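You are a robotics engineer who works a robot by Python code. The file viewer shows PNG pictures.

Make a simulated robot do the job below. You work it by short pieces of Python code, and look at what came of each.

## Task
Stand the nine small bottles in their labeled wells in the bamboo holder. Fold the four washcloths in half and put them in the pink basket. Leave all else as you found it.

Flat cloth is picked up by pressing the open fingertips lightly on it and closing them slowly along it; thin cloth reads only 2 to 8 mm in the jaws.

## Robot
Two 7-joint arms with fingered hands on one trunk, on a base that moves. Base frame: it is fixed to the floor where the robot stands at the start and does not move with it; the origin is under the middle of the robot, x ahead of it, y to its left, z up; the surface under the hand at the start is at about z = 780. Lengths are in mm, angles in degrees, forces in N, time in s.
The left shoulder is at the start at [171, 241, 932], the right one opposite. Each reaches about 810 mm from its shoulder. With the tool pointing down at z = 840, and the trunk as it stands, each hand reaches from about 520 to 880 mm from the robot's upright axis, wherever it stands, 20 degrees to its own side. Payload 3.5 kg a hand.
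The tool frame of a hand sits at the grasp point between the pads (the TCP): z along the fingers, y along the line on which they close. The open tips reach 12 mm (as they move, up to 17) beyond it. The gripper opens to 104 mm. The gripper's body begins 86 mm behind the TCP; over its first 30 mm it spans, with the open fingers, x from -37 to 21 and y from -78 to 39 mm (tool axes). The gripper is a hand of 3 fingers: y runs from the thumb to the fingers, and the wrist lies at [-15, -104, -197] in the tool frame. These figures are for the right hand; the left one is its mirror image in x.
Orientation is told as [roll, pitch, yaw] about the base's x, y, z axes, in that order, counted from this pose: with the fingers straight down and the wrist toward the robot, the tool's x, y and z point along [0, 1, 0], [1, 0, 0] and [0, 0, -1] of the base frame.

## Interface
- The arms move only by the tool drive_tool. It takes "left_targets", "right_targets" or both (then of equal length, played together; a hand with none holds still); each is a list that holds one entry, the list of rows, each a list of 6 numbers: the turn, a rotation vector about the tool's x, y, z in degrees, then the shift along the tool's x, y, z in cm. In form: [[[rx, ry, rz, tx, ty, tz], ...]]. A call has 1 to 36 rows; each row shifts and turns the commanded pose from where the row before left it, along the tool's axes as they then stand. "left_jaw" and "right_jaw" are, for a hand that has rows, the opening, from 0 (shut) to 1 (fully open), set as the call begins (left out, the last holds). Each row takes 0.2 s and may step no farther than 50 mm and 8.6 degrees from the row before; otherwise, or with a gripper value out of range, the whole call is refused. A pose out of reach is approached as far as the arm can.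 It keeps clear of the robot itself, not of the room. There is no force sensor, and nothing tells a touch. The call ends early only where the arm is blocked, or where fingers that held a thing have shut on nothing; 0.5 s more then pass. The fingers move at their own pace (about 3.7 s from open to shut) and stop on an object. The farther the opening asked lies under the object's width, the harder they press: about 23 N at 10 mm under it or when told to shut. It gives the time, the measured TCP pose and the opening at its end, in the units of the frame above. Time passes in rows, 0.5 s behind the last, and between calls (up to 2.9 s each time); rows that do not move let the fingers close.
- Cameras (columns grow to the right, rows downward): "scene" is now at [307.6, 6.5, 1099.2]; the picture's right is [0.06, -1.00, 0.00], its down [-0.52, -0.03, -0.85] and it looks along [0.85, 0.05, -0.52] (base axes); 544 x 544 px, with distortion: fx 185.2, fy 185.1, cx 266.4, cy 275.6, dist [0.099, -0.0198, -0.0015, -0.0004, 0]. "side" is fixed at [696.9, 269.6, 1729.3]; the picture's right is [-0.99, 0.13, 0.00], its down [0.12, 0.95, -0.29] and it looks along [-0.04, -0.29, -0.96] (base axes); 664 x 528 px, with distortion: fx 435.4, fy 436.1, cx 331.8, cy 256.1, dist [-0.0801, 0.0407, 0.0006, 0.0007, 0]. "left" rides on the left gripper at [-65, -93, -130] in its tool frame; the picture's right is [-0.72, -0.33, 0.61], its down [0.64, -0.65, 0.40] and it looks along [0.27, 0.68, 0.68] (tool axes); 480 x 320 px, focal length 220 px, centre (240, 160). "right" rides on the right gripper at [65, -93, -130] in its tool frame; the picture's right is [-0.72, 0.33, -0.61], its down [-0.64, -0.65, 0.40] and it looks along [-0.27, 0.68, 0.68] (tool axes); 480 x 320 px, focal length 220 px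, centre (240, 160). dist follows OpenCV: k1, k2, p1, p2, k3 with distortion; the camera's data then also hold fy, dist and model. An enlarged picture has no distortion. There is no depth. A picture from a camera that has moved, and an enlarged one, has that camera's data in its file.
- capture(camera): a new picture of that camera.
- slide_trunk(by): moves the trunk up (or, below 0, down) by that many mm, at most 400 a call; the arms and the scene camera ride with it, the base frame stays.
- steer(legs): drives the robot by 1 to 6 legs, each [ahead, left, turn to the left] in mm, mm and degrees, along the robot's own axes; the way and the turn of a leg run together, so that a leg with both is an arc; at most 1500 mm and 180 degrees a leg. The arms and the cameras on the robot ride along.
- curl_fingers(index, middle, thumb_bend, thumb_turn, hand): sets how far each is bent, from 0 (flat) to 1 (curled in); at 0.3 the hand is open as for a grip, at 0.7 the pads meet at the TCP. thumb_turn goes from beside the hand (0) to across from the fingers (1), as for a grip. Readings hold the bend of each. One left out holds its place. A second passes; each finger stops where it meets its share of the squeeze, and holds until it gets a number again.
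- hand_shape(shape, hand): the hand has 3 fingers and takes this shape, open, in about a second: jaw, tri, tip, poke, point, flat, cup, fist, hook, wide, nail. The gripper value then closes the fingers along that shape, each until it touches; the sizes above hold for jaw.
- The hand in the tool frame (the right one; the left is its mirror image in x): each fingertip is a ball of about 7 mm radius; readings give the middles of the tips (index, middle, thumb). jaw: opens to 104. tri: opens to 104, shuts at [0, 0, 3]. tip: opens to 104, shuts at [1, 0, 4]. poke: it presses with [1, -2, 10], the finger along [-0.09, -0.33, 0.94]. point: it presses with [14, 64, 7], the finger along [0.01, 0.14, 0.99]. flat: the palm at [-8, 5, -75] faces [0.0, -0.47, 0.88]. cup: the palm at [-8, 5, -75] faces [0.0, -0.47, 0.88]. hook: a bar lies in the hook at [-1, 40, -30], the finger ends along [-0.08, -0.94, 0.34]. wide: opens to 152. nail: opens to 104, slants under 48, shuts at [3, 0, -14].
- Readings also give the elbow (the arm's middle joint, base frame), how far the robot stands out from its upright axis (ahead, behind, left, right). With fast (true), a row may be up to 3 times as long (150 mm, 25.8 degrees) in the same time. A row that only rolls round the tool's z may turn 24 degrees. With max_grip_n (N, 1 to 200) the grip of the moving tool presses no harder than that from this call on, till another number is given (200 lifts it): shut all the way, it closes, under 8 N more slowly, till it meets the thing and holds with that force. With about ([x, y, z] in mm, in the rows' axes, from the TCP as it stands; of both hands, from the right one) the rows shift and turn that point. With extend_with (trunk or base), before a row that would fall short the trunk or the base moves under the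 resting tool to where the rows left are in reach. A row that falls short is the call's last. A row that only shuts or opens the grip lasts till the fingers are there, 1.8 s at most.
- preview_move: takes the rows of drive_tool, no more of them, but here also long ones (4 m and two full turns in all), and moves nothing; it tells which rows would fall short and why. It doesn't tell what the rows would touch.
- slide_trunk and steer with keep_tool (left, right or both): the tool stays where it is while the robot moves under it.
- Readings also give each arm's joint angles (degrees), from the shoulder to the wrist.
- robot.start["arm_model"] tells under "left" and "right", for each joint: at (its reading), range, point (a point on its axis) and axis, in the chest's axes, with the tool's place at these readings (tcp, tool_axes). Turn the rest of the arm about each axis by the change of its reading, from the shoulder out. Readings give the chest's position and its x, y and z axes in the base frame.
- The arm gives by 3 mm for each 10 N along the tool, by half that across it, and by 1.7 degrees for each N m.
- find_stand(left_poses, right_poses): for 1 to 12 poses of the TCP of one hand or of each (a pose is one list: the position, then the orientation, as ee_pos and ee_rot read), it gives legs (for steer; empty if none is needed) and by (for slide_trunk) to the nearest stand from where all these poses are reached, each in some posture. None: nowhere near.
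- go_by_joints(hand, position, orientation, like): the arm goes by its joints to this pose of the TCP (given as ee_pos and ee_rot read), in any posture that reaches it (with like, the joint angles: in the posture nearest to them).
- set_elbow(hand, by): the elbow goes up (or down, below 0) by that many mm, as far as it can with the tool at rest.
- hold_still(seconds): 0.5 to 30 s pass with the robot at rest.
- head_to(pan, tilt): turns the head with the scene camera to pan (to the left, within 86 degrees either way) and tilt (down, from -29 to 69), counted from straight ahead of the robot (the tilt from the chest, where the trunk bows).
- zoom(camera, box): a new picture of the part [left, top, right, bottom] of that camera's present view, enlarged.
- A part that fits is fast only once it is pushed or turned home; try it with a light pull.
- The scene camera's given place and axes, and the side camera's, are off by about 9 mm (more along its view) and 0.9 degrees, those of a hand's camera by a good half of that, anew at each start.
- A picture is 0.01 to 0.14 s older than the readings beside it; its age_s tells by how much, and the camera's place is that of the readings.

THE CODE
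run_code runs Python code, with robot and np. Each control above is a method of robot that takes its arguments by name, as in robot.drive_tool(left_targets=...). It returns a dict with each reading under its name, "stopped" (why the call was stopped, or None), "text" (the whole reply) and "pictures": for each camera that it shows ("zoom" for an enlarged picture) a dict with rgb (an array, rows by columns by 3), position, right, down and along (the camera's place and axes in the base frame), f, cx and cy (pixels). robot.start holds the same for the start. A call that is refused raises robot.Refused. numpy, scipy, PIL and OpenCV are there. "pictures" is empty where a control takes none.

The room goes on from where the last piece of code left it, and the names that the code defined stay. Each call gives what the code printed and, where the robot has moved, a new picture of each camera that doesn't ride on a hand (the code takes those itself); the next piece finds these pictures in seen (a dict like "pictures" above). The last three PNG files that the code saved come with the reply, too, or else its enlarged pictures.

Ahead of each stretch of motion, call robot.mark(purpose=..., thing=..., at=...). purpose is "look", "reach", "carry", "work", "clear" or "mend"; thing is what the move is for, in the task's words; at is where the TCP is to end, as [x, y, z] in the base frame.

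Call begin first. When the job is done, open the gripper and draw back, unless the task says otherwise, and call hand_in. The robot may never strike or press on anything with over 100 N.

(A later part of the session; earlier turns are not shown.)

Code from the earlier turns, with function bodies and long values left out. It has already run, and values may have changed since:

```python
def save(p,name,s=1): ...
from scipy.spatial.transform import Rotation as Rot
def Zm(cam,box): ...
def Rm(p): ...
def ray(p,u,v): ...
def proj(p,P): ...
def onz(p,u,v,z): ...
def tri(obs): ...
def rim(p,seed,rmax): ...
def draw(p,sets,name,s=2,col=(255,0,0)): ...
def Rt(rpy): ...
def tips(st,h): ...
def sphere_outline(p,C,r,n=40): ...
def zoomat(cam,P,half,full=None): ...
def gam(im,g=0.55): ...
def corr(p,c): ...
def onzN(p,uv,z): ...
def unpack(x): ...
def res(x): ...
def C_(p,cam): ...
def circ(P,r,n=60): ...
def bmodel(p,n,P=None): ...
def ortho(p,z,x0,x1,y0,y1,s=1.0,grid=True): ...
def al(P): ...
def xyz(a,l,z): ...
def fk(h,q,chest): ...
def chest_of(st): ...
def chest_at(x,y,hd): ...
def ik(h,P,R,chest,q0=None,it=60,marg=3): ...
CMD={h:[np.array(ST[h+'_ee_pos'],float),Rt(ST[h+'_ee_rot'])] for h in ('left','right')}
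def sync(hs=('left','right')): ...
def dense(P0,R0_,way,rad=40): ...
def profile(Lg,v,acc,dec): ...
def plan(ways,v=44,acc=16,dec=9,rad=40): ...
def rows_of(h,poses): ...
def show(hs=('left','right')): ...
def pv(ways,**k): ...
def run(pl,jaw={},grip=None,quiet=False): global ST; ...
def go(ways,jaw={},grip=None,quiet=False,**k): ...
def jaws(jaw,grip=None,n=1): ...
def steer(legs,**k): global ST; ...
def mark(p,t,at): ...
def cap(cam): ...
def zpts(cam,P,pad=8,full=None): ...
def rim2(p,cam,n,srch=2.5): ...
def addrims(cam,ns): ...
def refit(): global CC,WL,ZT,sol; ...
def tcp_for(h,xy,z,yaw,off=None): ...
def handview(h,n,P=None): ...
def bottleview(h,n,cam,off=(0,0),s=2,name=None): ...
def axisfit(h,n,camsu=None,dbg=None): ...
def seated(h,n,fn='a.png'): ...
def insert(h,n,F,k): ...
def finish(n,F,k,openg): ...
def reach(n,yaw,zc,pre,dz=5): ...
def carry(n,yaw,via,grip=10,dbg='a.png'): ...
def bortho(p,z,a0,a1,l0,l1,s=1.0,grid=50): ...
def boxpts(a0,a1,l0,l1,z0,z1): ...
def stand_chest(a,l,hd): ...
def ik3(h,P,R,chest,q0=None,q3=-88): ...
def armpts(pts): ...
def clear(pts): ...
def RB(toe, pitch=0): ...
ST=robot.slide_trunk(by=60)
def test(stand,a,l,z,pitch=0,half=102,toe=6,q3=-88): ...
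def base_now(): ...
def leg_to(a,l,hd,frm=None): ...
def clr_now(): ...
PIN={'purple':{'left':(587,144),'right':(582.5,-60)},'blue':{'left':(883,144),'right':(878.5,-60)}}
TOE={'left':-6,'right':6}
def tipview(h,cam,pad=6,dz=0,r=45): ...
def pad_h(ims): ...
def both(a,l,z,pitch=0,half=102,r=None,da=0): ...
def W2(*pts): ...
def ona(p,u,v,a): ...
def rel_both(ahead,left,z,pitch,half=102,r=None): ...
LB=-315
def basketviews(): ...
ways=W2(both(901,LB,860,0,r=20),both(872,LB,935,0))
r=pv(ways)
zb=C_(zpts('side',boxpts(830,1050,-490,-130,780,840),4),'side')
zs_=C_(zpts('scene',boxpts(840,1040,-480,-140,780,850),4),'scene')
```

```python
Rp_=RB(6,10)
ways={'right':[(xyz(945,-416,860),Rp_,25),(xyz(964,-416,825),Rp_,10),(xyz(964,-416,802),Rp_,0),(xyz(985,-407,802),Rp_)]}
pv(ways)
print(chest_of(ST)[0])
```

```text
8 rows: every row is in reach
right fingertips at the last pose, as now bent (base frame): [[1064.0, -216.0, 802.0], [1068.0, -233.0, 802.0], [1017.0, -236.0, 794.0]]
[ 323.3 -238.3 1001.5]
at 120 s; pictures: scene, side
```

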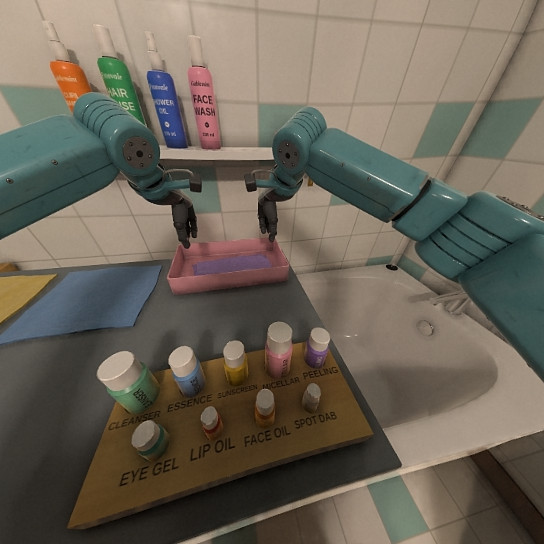

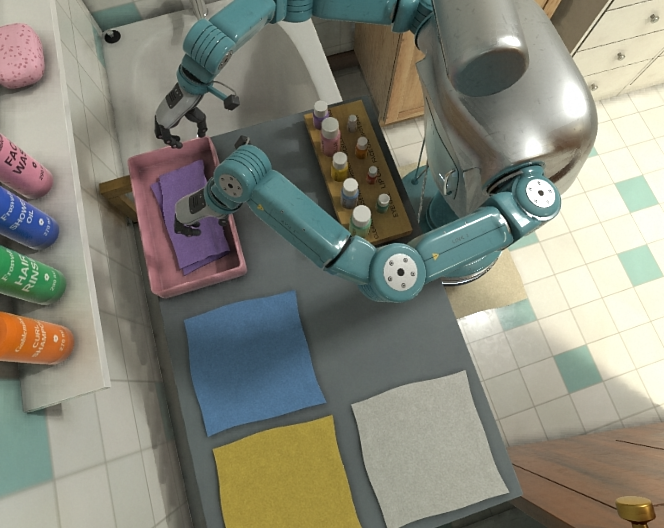

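```python
Rp_=RB(6,8)
r=pv({'right':[(xyz(940,-414,865),Rp_,25),(xyz(961,-414,828),Rp_,10),(xyz(961,-414,801.5),Rp_,0),(xyz(982,-405,801.5),Rp_)]})
if 'every row is in reach' not in r['text']: Rp_=RB(6,10)
mark('work','purple washcloth',xyz(982,-405,801.5))
go({'right':[(xyz(940,-414,865),Rp_,25),(xyz(961,-414,828),Rp_,10),(xyz(961,-414,801.5),Rp_)]},jaw={'right':4},v=26,dec=2.5)
print(al(tips(ST,'right')).round(1))
save(gam(tipview('right','right',r=60),.8),'a.png',2);save(gam(tipview('right','side',r=70),.8),'b.png',1.5)
```

```text
8 rows: every row is in reach
right fingertips at the last pose, as now bent (base frame): [[1060.0, -215.0, 801.0], [1065.0, -231.0, 801.0], [1013.0, -235.0, 795.0]]
t 123.1 stopped None base [201.9, -257.9, 9.7] chest [322.7, -238.4, 1002.0]
  right [1018.5, -240.1, 803.4] [-0.7, -8.1, 16.2] err [-0.  -0.2  1.9] gap 6.2 elbow [684.0, -470.0, 967.0] q [103.6, 14.5, -77.4, 52.2, 52.5, -56.7, 36.7]
[[ 970.  -407.9  801. ]
 [ 971.4 -425.   800.7]
 [ 950.8 -415.6  800.1]]
at 123 s; pictures: scene, side, a.png, b.png
```

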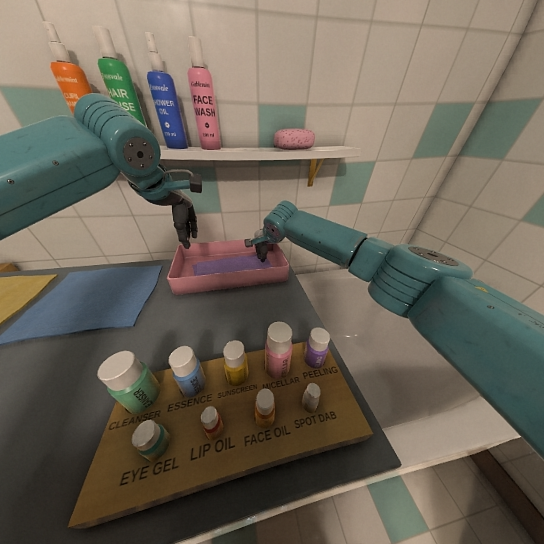

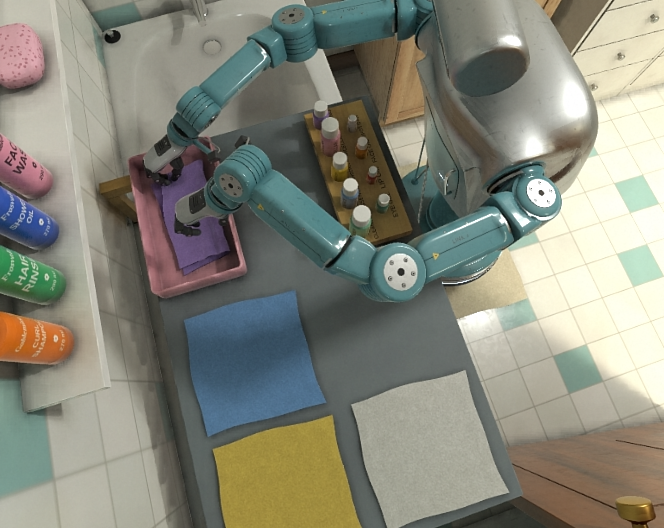

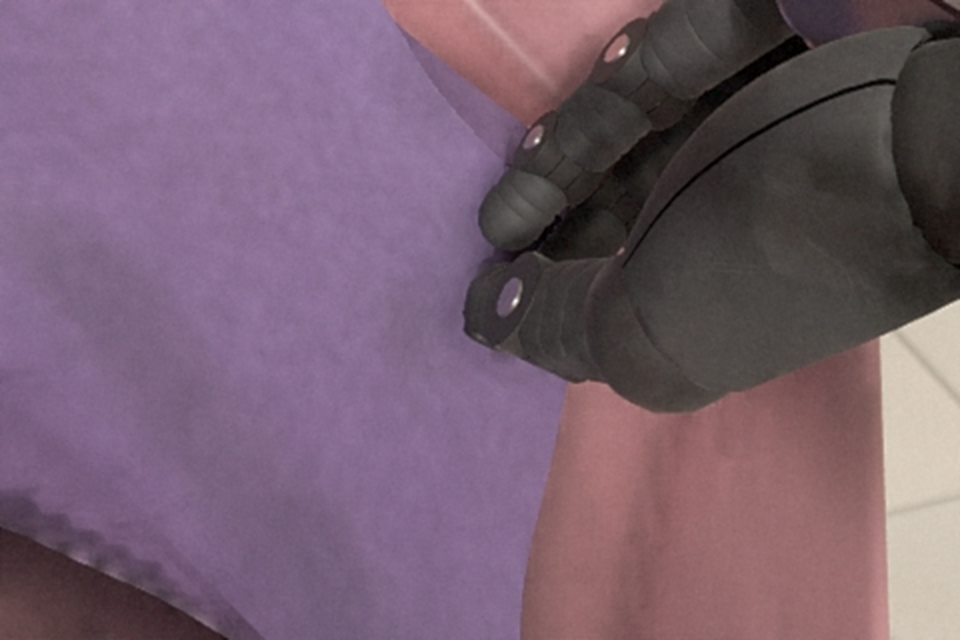

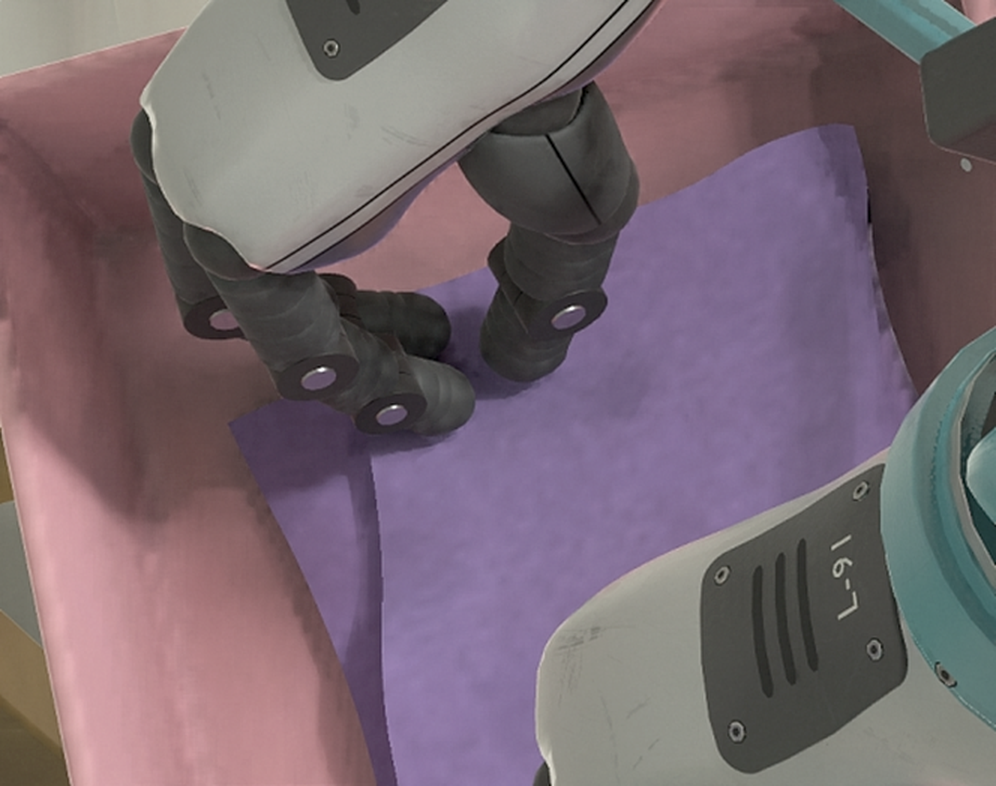

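```python
go({'right':[(xyz(982,-405,803),None)]},v=6,acc=4,dec=4)
zb=C_(zpts('side',boxpts(830,1050,-490,-130,780,840),4),'side')
save(bortho(zb,792,820,1070,-510,-110,2.4),'a.png');save(gam(tipview('right','side',r=70),.8),'b.png',1.5)
```

```text
t 124.7 stopped None base [201.9, -257.9, 9.7] chest [323.0, -238.4, 1001.9]
  right [1037.4, -227.4, 803.7] [-0.7, -8.0, 16.2] err [-0.2  0.   0.7] gap 3.9 elbow [681.0, -429.0, 973.0] q [104.8, 6.6, -75.8, 36.9, 55.3, -53.0, 28.8]
at 125 s; pictures: scene, side, a.png, b.png
```

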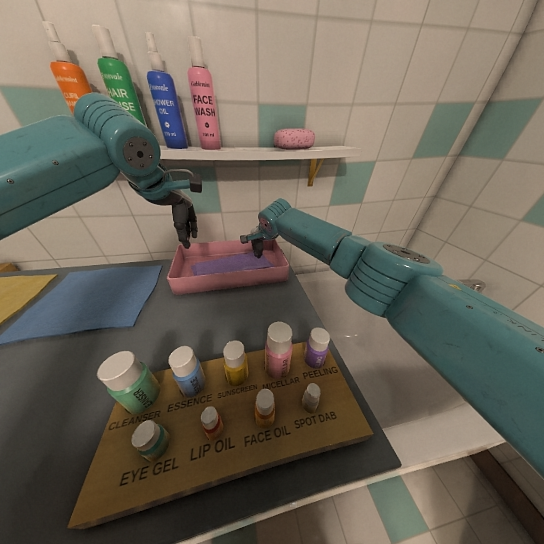

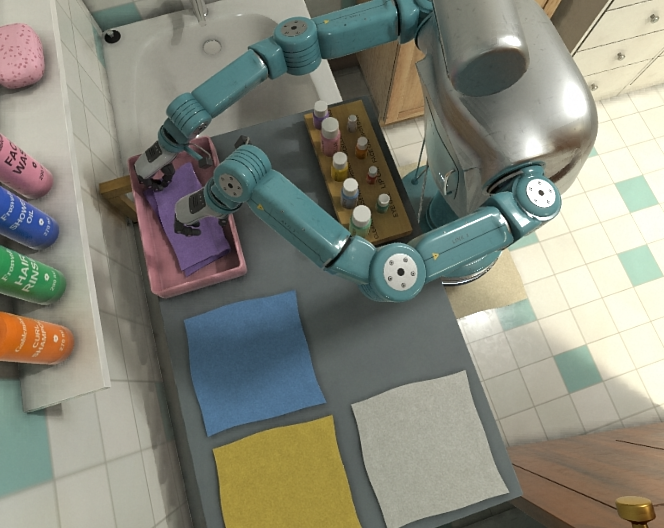

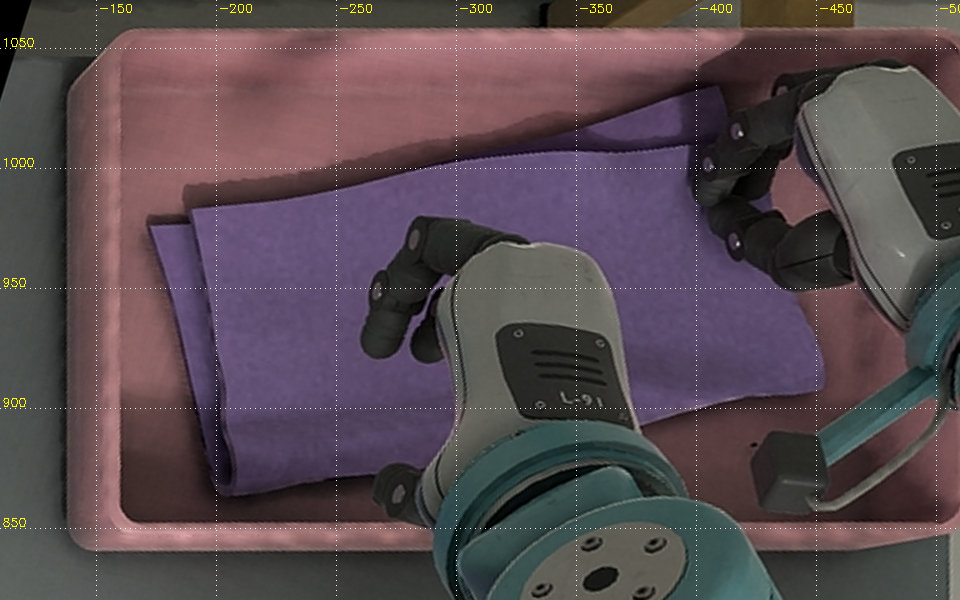

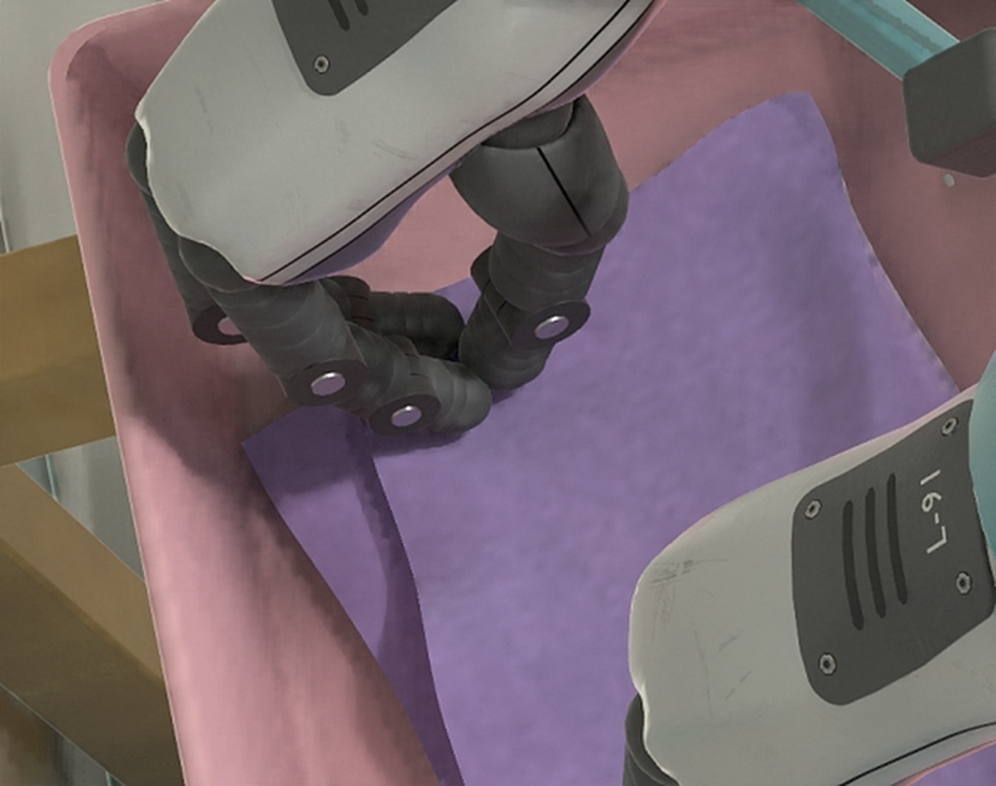

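```python
mark('clear','purple washcloth',xyz(872,LB-102,935))
go({'right':[(xyz(975,-406,835),None,15),(xyz(872,LB-102,935),RB(6,0))]},jaw={'right':36},v=34,acc=6);clr_now()
for s in [(140,42,10),(110,42,10),(165,42,10),(140,0,20),(155,20,20),(150,80,10),(150,80,15),(120,0,18)]:
    test(s,881,42,794,q3=-77)
print('yellow')
for s in [(150,50,20),(165,80,20),(165,100,25),(150,40,28)]:
    test(s,881,318,794,q3=-77)
```

```text
t 127.2 stopped None base [201.9, -257.9, 9.7] chest [323.5, -238.3, 1000.9]
  right [930.4, -258.8, 935.0] [0.1, -0.2, 15.9] err [-1.  -0.4  0. ] gap 36.7 elbow [680.0, -515.0, 1034.0] q [116.4, 22.8, -72.5, 72.7, 64.4, -82.9, 41.4]
  left clear door,knob,bottles (486, 447, 132) al [ 872.1 -213.9  935.2]
  right clear door,knob,bottles (984, 939, 156) al [ 871.  -417.2  935. ]
  stand [ 152. -290.] 9.7
(140, 42, 10) (881, 42, 794, 0, -77) l e=0 q4=70 q6=-70 elb=[504. 455. 961.] clr=(145, 108, 323) | r e=0 q4=70 q6=-70 elb=[ 614. -171.  961.] clr=(661, 608, 21)
(110, 42, 10) (881, 42, 794, 0, -77) l e=0 q4=57 q6=-66 elb=[485. 423. 967.] clr=(155, 113, 323) | r e=0 q4=57 q6=-66 elb=[ 586. -148.  967.] clr=(666, 611, 24)
(165, 42, 10) (881, 42, 794, 0, -77) l e=0 q4=80 q6=-73 elb=[519. 476. 958.] clr=(142, 109, 323) | r e=0 q4=79 q6=-73 elb=[ 636. -186.  958.] clr=(658, 606, 23)
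(140, 0, 20) (881, 42, 794, 0, -77) l e=0 q4=52 q6=-64 elb=[476. 400. 968.] clr=(174, 132, 322) | r e=0 q4=83 q6=-75 elb=[ 653. -196.  960.] clr=(670, 619, 22)
(155, 20, 20) (881, 42, 794, 0, -77) l e=0 q4=58 q6=-67 elb=[486. 424. 964.] clr=(155, 113, 323) | r e=0 q4=89 q6=-75 elb=[ 660. -199.  960.] clr=(649, 598, 21)
(150, 80, 10) (881, 42, 794, 0, -77) l e=0 q4=70 q6=-73 elb=[516. 472. 960.] clr=(120, 80, 323) | r e=0 q4=77 q6=-70 elb=[ 612. -169.  960.] clr=(622, 569, 20)
(150, 80, 15) (881, 42, 794, 0, -77) l e=0 q4=60 q6=-70 elb=[502. 452. 963.] clr=(119, 73, 323) | r e=0 q4=84 q6=-71 elb=[ 623. -178.  961.] clr=(606, 554, 24)
(120, 0, 18) (881, 42, 794, 0, -77) l e=0 q4=46 q6=-62 elb=[469. 383. 972.] clr=(184, 140, 320) | r e=0 q4=73 q6=-72 elb=[ 630. -182.  962.] clr=(670, 626, 28)
yellow
(150, 50, 20) (881, 318, 794, 0, -77) l e=0 q4=53 q6=-58 elb=[410. 560. 972.] clr=(42, 27, 491) | r e=0 q4=38 q6=-72 elb=[601.  77. 975.] clr=(461, 466, 56)
(165, 80, 20) (881, 318, 794, 0, -77) l e=0 q4=63 q6=-60 elb=[411. 600. 968.] clr=(17, 5, 508) | r e=0 q4=57 q6=-78 elb=[638.  61. 964.] clr=(461, 469, 38)
(165, 100, 25) (881, 318, 794, 0, -77) l e=0 q4=55 q6=-60 elb=[410. 594. 969.] clr=(8, -11, 543) | r e=0 q4=73 q6=-82 elb=[666.  53. 958.] clr=(461, 469, 34)
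(150, 40, 28) (881, 318, 794, 0, -77) l e=0 q4=21 q6=-56 elb=[423. 486. 987.] clr=(90, 58, 487) | r e=0 q4=58 q6=-79 elb=[650.  57. 964.] clr=(461, 469, 32)
at 127 s; pictures: scene, side
```

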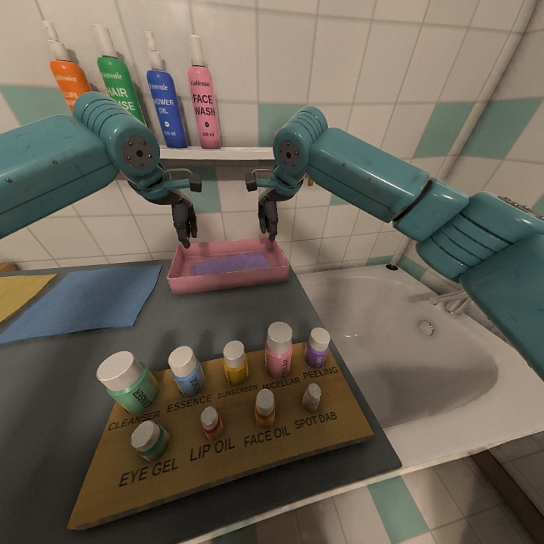

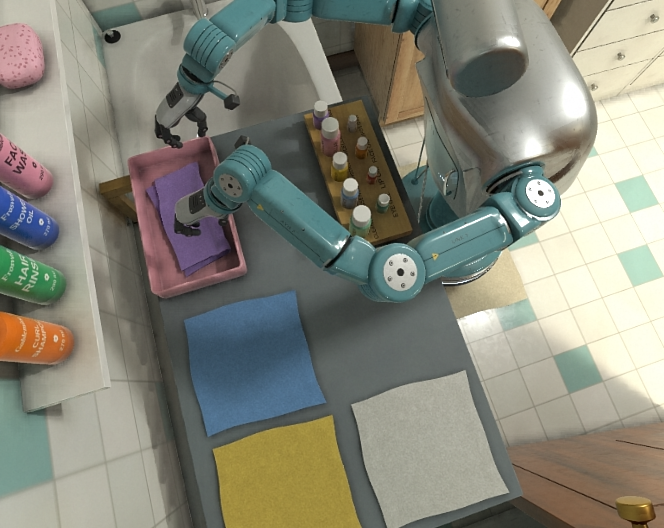

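```python
mark('reach','blue washcloth',xyz(878.5,-60,792))
steer([leg_to(135,38,10.05)])
ways={h:[(xyz(*PIN['blue'][h],835),RB(TOE[h]))] for h in ('left','right')}
r=pv(ways);assert 'every row is in reach' in r['text']
go(ways,v=26);clr_now()
save(zpts('scene',boxpts(500,640,-470,-130,860,1000),4),'a.png',1.6)
```

```text
t 129.7 stopped None base [123.9, 64.9, 9.9] chest [248.8, 87.5, 1000.9]
  left [820.4, 269.9, 934.7] [0.1, 0.0, 4.3] err [0. 0. 0.] gap 35.9 elbow [504.0, 436.0, 1040.0] q [117.7, 16.5, -74.3, 68.8, 63.7, -83.1, 44.6]
  right [856.0, 70.4, 935.0] [0.1, -0.2, 16.2] err [0. 0. 0.] gap 36.7 elbow [607.0, -187.0, 1034.0] q [116.4, 22.8, -72.5, 72.6, 64.5, -82.9, 41.3]
6 rows: every row is in reach
left fingertips at the last pose, as now bent (base frame): [[870.0, 292.0, 831.0], [869.0, 309.0, 831.0], [818.0, 294.0, 832.0]]
right fingertips at the last pose, as now bent (base frame): [[898.0, 106.0, 831.0], [903.0, 90.0, 831.0], [851.0, 86.0, 832.0]]
t 132.1 stopped None base [124.9, 67.2, 9.9] chest [248.7, 87.8, 1000.9]
  left [844.5, 296.5, 835.1] [0.1, 0.0, 4.2] err [0.2 0.6 0.1] gap 35.9 elbow [504.0, 447.0, 985.0] q [107.2, 18.5, -76.3, 66.9, 57.4, -72.8, 43.0]
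  right [875.4, 93.3, 835.2] [0.1, -0.2, 16.2] err [-0.1 -0.9  0.2] gap 36.7 elbow [611.0, -169.0, 982.0] q [106.4, 19.7, -75.2, 69.3, 56.8, -73.4, 43.3]
  left clear door,knob,bottles (148, 110, 335) al [883.3 144.6 835.1]
  right clear door,knob,bottles (661, 607, 41) al [878.2 -60.9 835.2]
  stand [135.  43.] 10.0
at 132 s; pictures: scene, side, a.png
```

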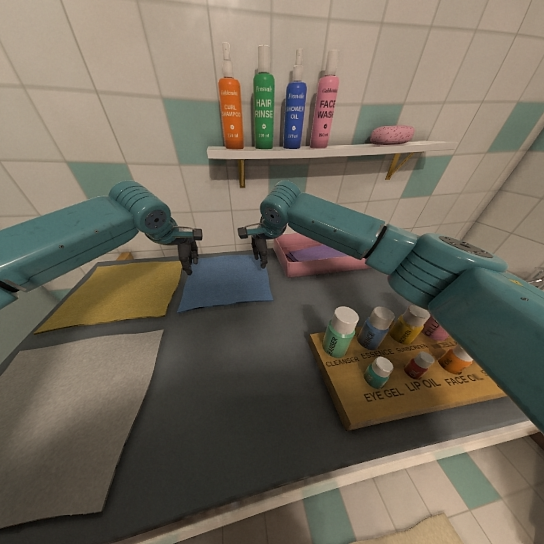

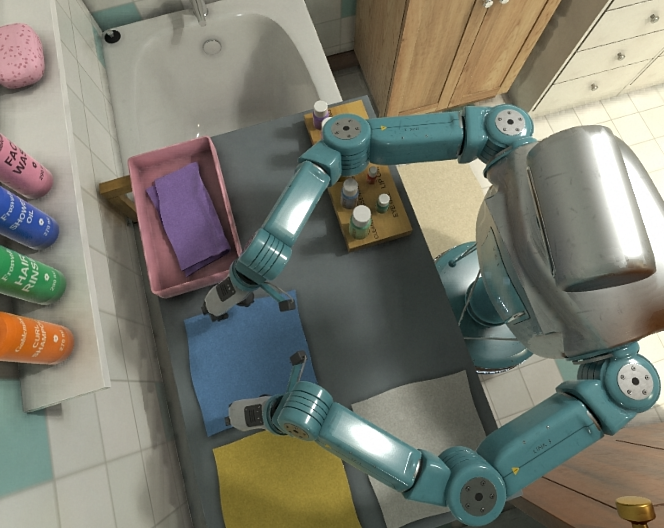

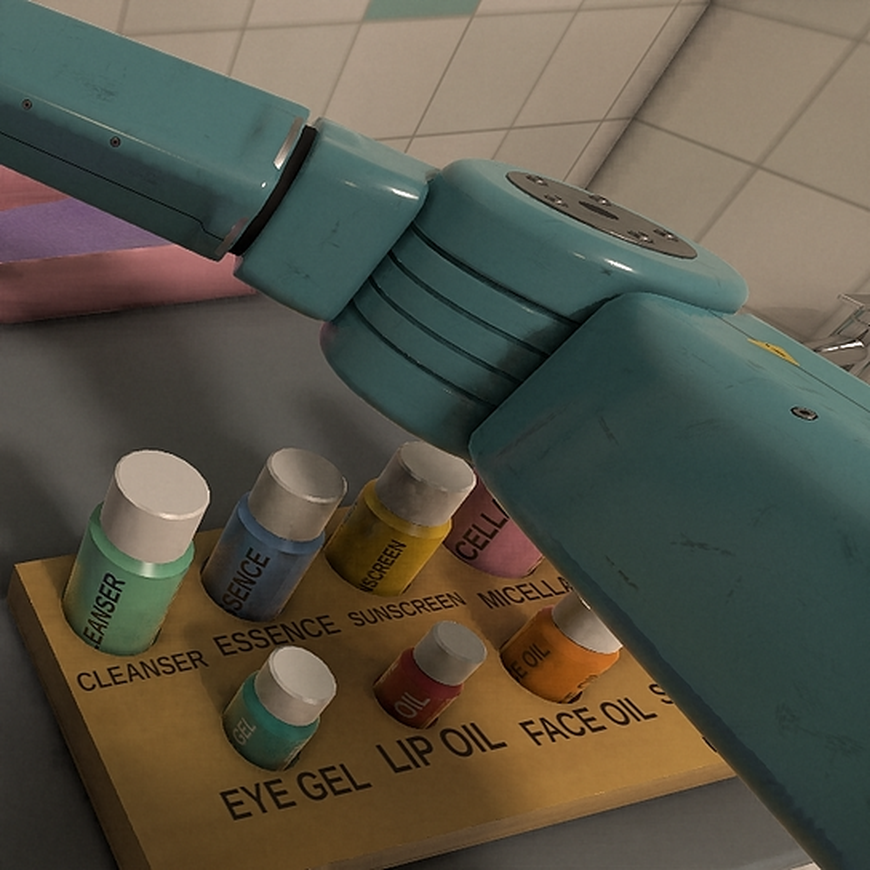

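```python
zz=zpts('scene',boxpts(500,640,-470,-130,860,1000),4);q=C_(zz,'scene')
_,_,pts,axs=fk('right',ST['right_joint angles'],chest_of(ST));E=pts[3];ax=axs[3];print(E,ax)
u=np.cross(ax,[1,0,0]);u/=np.linalg.norm(u);v=np.cross(ax,u);t=np.linspace(0,2*np.pi,60)
draw(zz,[proj(q,E+s*ax+42*(np.outer(np.cos(t),u)+np.outer(np.sin(t),v))) for s in (-45,45)],'a.png',1.6)
```

```text
[ 610.75756302 -169.34630591  981.61852511] [ 0.02098133 -0.24044053  0.97040391]
at 132 s; pictures: a.png
```

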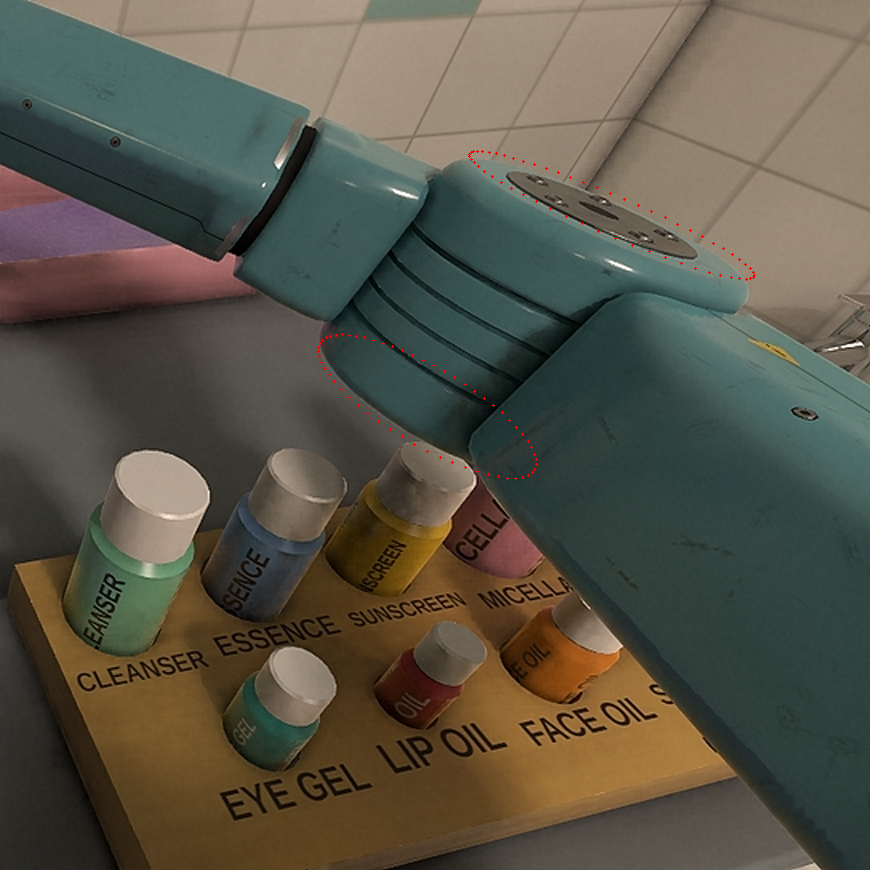

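```python
go({h:[(xyz(*PIN['blue'][h],792.3),None)] for h in ('left','right')},v=16,dec=3);clr_now()
mark('work','blue washcloth',CMD['right'][0])
jaws({'left':0,'right':0},grip=22,n=2)
print(ST['left_fingertips'],ST['right_fingertips'])
save(gam(pad_h([tipview('left','left',r=60),tipview('right','right',r=60)]),.8),'a.png',1.5)
zc=C_(zpts('side',boxpts(740,1020,-100,190,780,800),4),'side')
save(bortho(zc,784,730,1030,-110,200,2.6),'b.png')
```

```text
t 133.6 stopped None base [124.9, 67.2, 9.9] chest [248.1, 87.8, 1001.0]
  left [844.5, 296.1, 794.4] [0.1, -0.1, 4.3] err [0.2 0.2 2.1] gap 36.3 elbow [502.0, 449.0, 968.0] q [104.1, 19.0, -79.3, 67.5, 55.6, -68.4, 45.4]
  right [875.8, 93.5, 794.8] [0.1, -0.4, 16.2] err [ 0.3 -0.7  2.5] gap 36.7 elbow [609.0, -172.0, 963.9] q [103.1, 20.2, -77.9, 69.7, 54.6, -69.1, 45.4]
  left clear door,knob,bottles (146, 109, 323) al [883.2 144.2 794.4]
  right clear door,knob,bottles (661, 607, 23) al [878.7 -60.8 794.8]
  stand [135.  43.] 10.0
t 136.5 stopped None base [124.9, 67.1, 9.9] chest [248.0, 87.7, 1000.9]
  left [844.7, 295.7, 795.3] [0.0, -0.2, 4.3] err [ 0.4 -0.2  3. ] gap 0.0 elbow [502.0, 449.0, 968.0] q [104.1, 19.0, -79.2, 67.5, 55.6, -68.4, 45.4]
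  right [875.2, 93.6, 795.8] [0.2, -0.3, 16.2] err [-0.3 -0.6  3.5] gap 0.0 elbow [609.0, -172.0, 963.9] q [103.2, 20.2, -77.8, 69.7, 54.8, -69.2, 45.4]
[[-10.8, 5.1, 3.8], [9.2, 5.9, 4.1], [-0.9, -10.2, 3.1]] [[7.3, 2.3, 4.1], [-10.8, 2.2, 2.6], [0.1, -11.6, 3.1]]
at 137 s; pictures: scene, side, a.png, b.png
```

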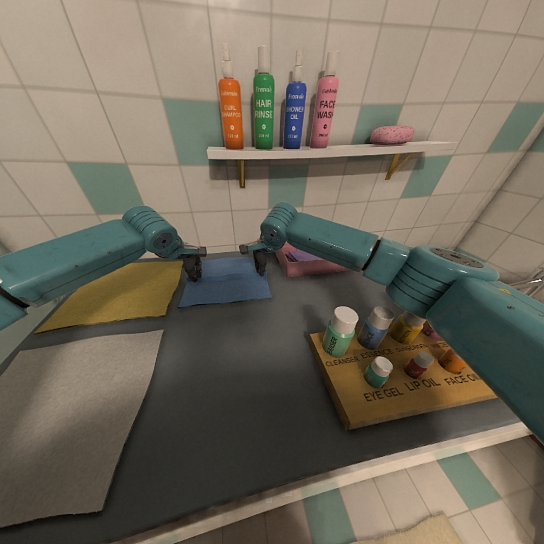

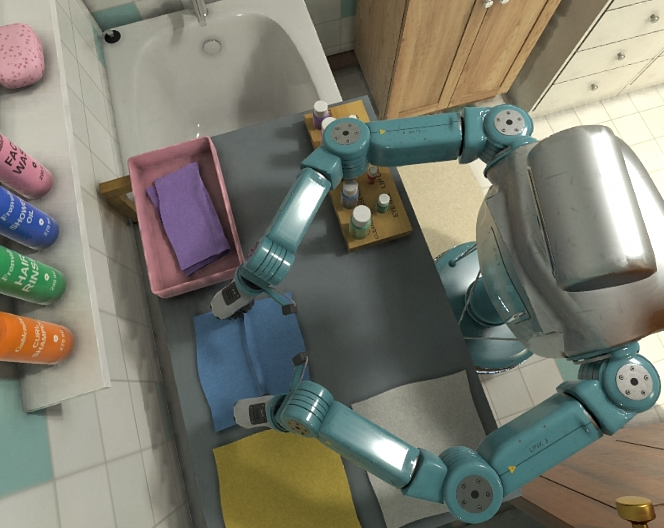

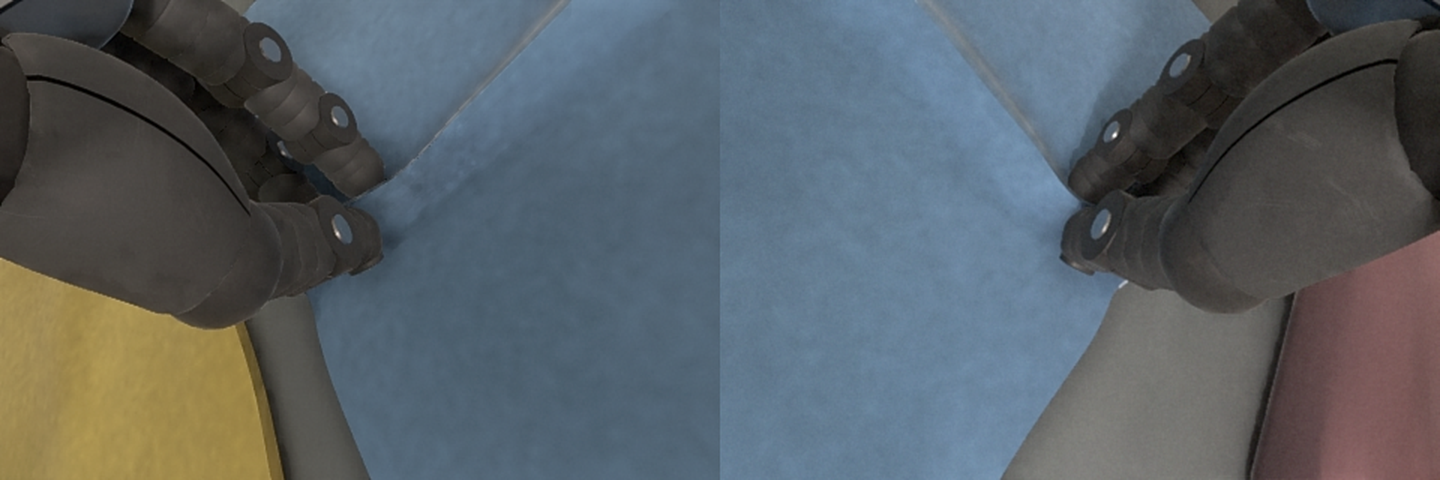

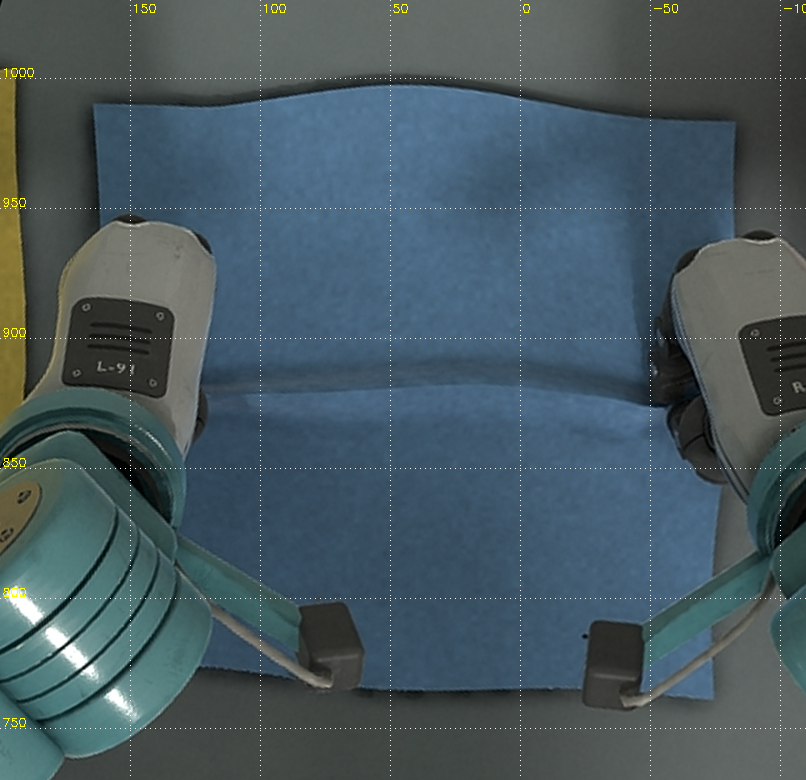

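```python
ways=W2(both(881,42,900,3,r=40,da=2),rel_both(800,-20,988,25))
r=pv(ways,v=26);assert 'every row is in reach' in r['text']
mark('work','blue washcloth',ways['right'][-1][0])
go(ways,v=24,acc=5,dec=6);clr_now()
def hangviews():
    P=al(np.array(ST['right_ee_pos']));Pl=al(np.array(ST['left_ee_pos']))
    save(gam(pad_h([cap('left')['rgb'],cap('right')['rgb']]),.8),'a.png',1.5)
    z=zpts('scene',boxpts(P[0]-30,P[0]+30,P[1]-50,Pl[1]+50,P[2]-160,P[2]+30),4);save(gam(z['rgb'],.7),'b.png',1.5)
    save(gam(zpts('side',boxpts(P[0]-50,P[0]+50,P[1]-50,Pl[1]+50,P[2]-160,P[2]+30),4)['rgb'],.8),'c.png',1.3)
hangviews()
```

```text
12 rows: every row is in reach
left fingertips at the last pose, as now bent (base frame): [[906.0, 275.0, 986.0], [904.0, 296.0, 987.0], [891.0, 284.0, 981.0]]
right fingertips at the last pose, as now bent (base frame): [[935.0, 91.0, 985.0], [940.0, 74.0, 987.0], [925.0, 81.0, 980.0]]
t 139.8 stopped None base [124.9, 67.2, 9.9] chest [248.8, 88.0, 1001.0]
  left [898.0, 285.7, 988.1] [2.7, -24.9, 3.3] err [-0.5  0.2  0.1] gap 0.0 elbow [504.0, 438.0, 1039.0] q [117.6, 16.7, -75.8, 67.9, 44.3, -65.1, 48.4]
  right [934.2, 83.7, 988.2] [-2.9, -25.1, 16.9] err [ 0.4 -0.8  0.2] gap 0.0 elbow [607.0, -185.0, 1030.0] q [115.8, 22.6, -73.2, 71.6, 44.9, -64.5, 44.9]
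  left clear door,knob,bottles (152, 116, 351) al [934.1 124.6 988.1]
  right clear door,knob,bottles (661, 607, 86) al [934.5 -80.6 988.2]
  stand [135.  43.] 10.0
at 141 s; pictures: scene, side, a.png, b.png, c.png
```

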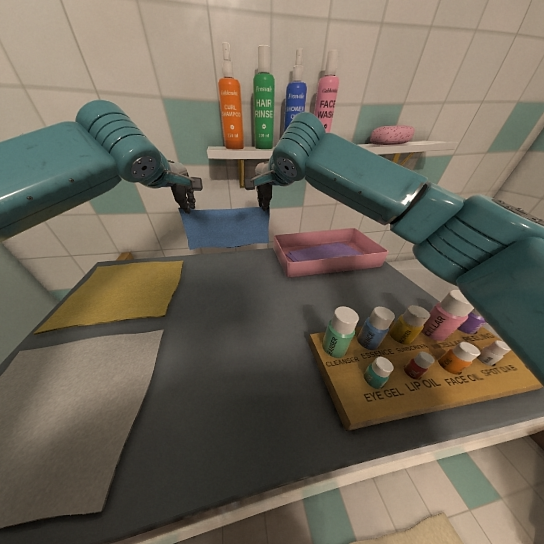

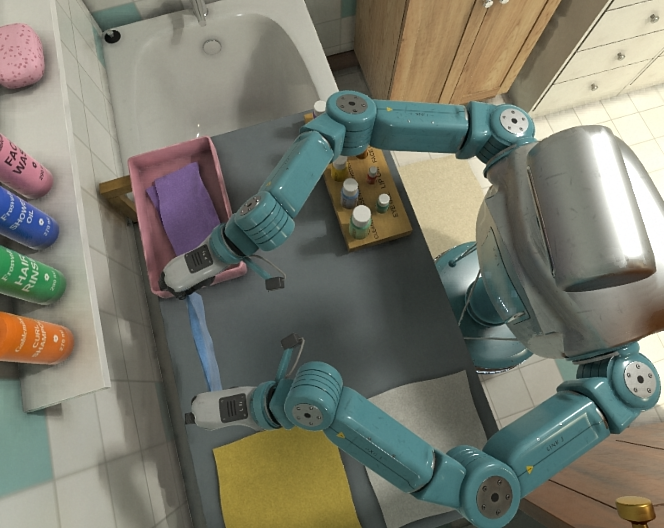

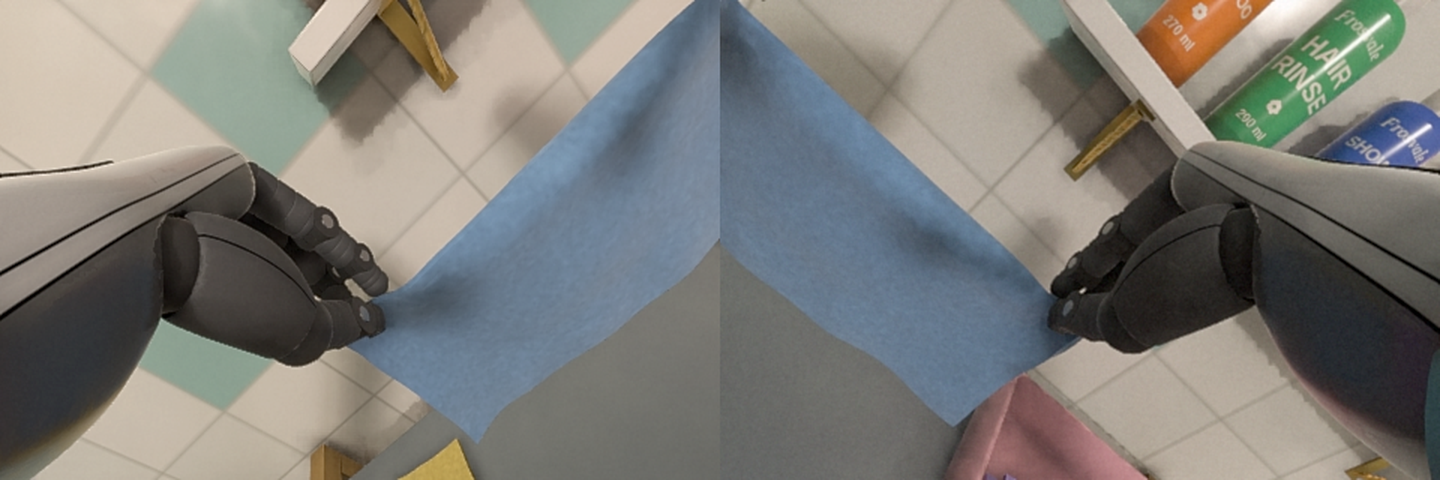

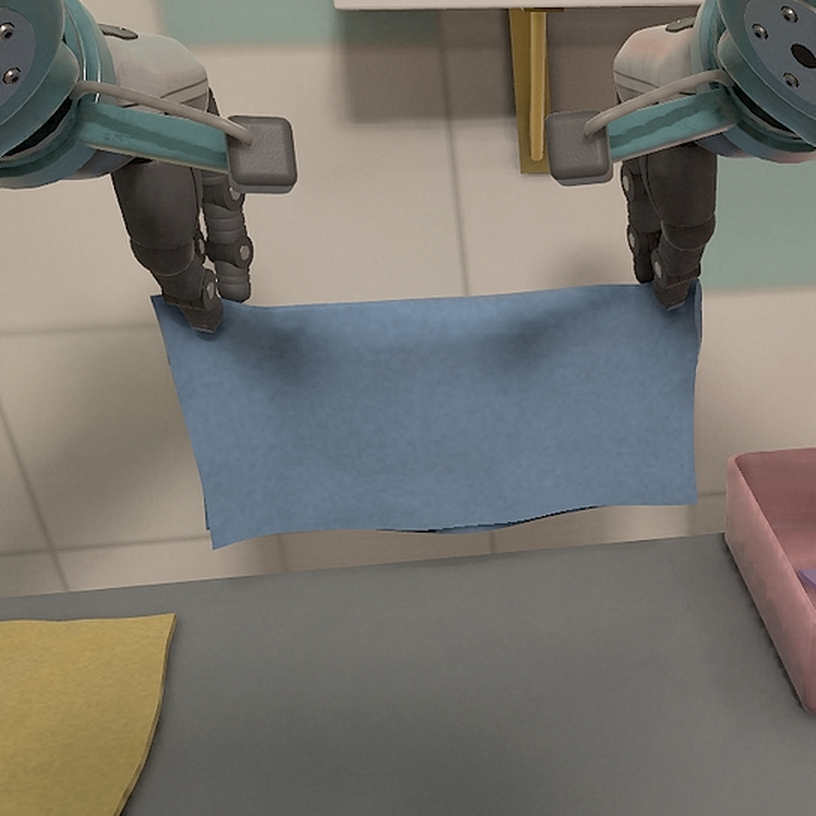

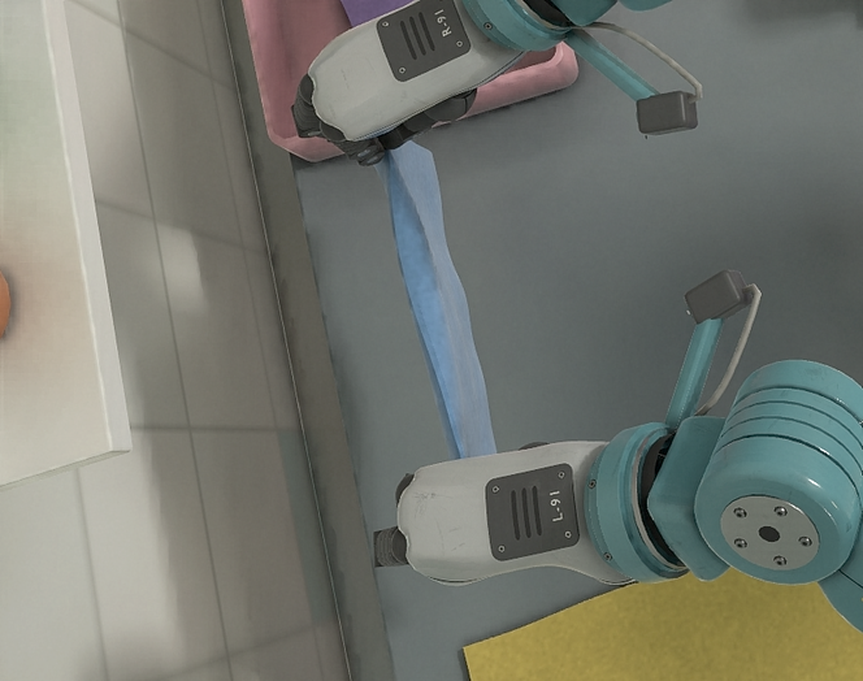

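```python
def lay(name,top,LB=-312):
    ways=W2(both(1004,LB,top+165,30,r=18),both(1012,LB,top+133,30,r=8),both(992,LB,top+119,27,r=12),both(947,LB,top+74,14,r=20),both(901,LB,top+29,0))
    r=pv(ways,v=18,acc=6,dec=4);assert 'every row is in reach' in r['text']
    mark('carry',name+' washcloth',ways['right'][-1][0])
    go(ways,v=18,acc=6,dec=4);clr_now()
mark('carry','blue washcloth',xyz(950,-414,988))
steer([leg_to(152,-296,10.05)]);clr_now()
save(zpts('scene',boxpts(840,1040,-480,-140,780,1020),4),'a.png',1.5)
print(ST['left_fingertips'],ST['right_fingertips'])
```

```text
t 142.9 stopped None base [199.1, -253.8, 10.2] chest [323.5, -236.7, 1001.0]
  left [972.8, -37.7, 987.8] [2.7, -24.9, 3.4] err [0. 0. 0.] gap 0.0 elbow [579.0, 113.0, 1039.0] q [117.5, 16.6, -75.8, 67.8, 44.3, -65.1, 48.4]
  right [1008.8, -239.8, 987.9] [-2.9, -25.1, 17.0] err [0. 0. 0.] gap 0.0 elbow [682.0, -509.0, 1030.0] q [115.8, 22.6, -73.2, 71.6, 44.9, -64.5, 44.9]
  left clear door,knob,bottles (483, 444, 134) al [ 951.3 -206.9  987.8]
  right clear door,knob,bottles (983, 937, 151) al [ 951.5 -412.2  987.9]
  stand [ 152. -290.] 10.1
[[-12.0, 5.7, 3.9], [9.3, 6.1, 3.7], [-2.2, -9.9, 3.2]] [[6.0, 1.9, 3.5], [-11.0, 0.7, 2.6], [0.7, -10.8, 2.7]]
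at 144 s; pictures: scene, side, a.png
```

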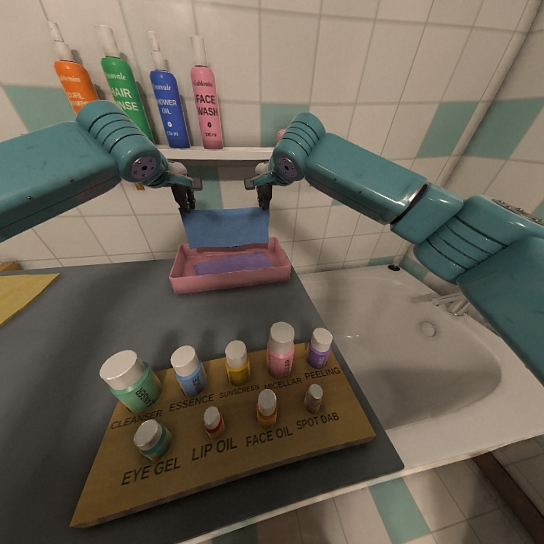

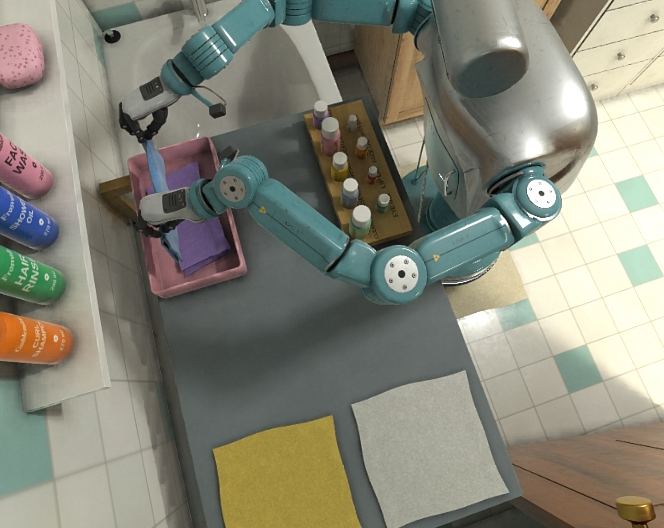

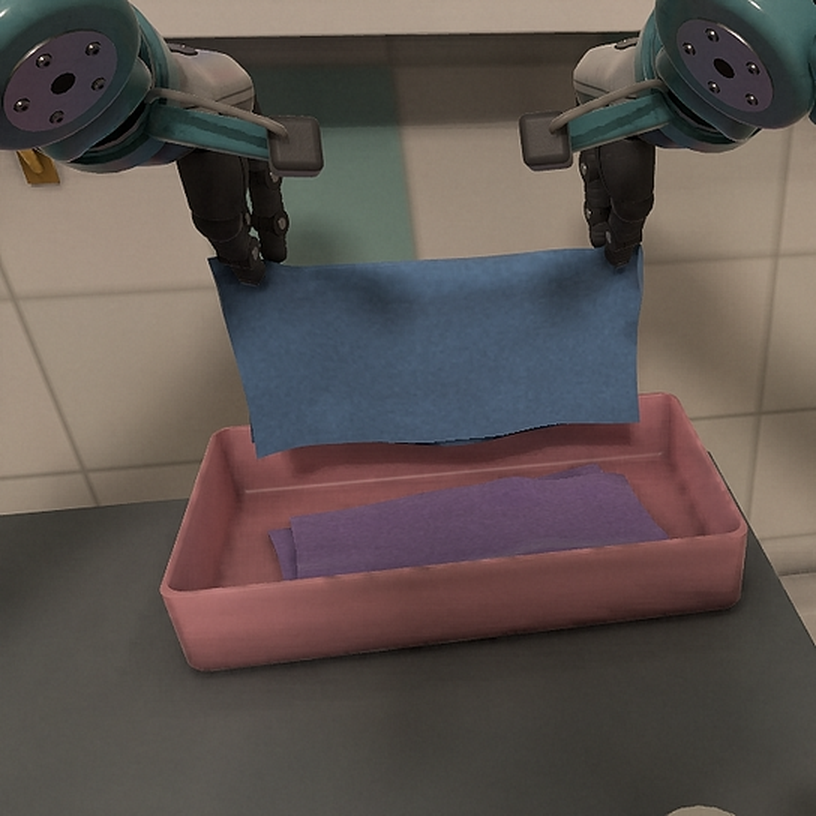

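```python
lay('blue',792)
basketviews()
```

```text
19 rows: every row is in reach
left fingertips at the last pose, as now bent (base frame): [[929.0, -61.0, 817.0], [928.0, -40.0, 817.0], [914.0, -52.0, 818.0]]
right fingertips at the last pose, as now bent (base frame): [[960.0, -244.0, 817.0], [963.0, -260.0, 818.0], [949.0, -253.0, 818.0]]
t 148.5 stopped None base [199.3, -254.3, 10.2] chest [323.2, -237.4, 1001.7]
  left [923.5, -50.1, 821.0] [0.0, 0.2, 4.1] err [-0.3 -0.6  0. ] gap 0.0 elbow [585.0, 104.0, 978.0] q [105.6, 14.9, -76.2, 64.2, 55.5, -72.1, 44.0]
  right [959.4, -250.8, 822.1] [0.1, 0.1, 15.9] err [-0.  -0.4  1.1] gap 0.0 elbow [684.0, -504.0, 973.0] q [104.4, 21.6, -74.2, 68.5, 56.3, -71.9, 41.1]
  left clear door,knob,bottles (489, 446, 87) al [ 900.6 -210.5  821. ]
  right clear door,knob,bottles (990, 938, 113) al [ 900.9 -414.4  822.1]
  stand [ 152. -290.] 10.1
at 149 s; pictures: scene, side, a.png, b.png, c.png
```

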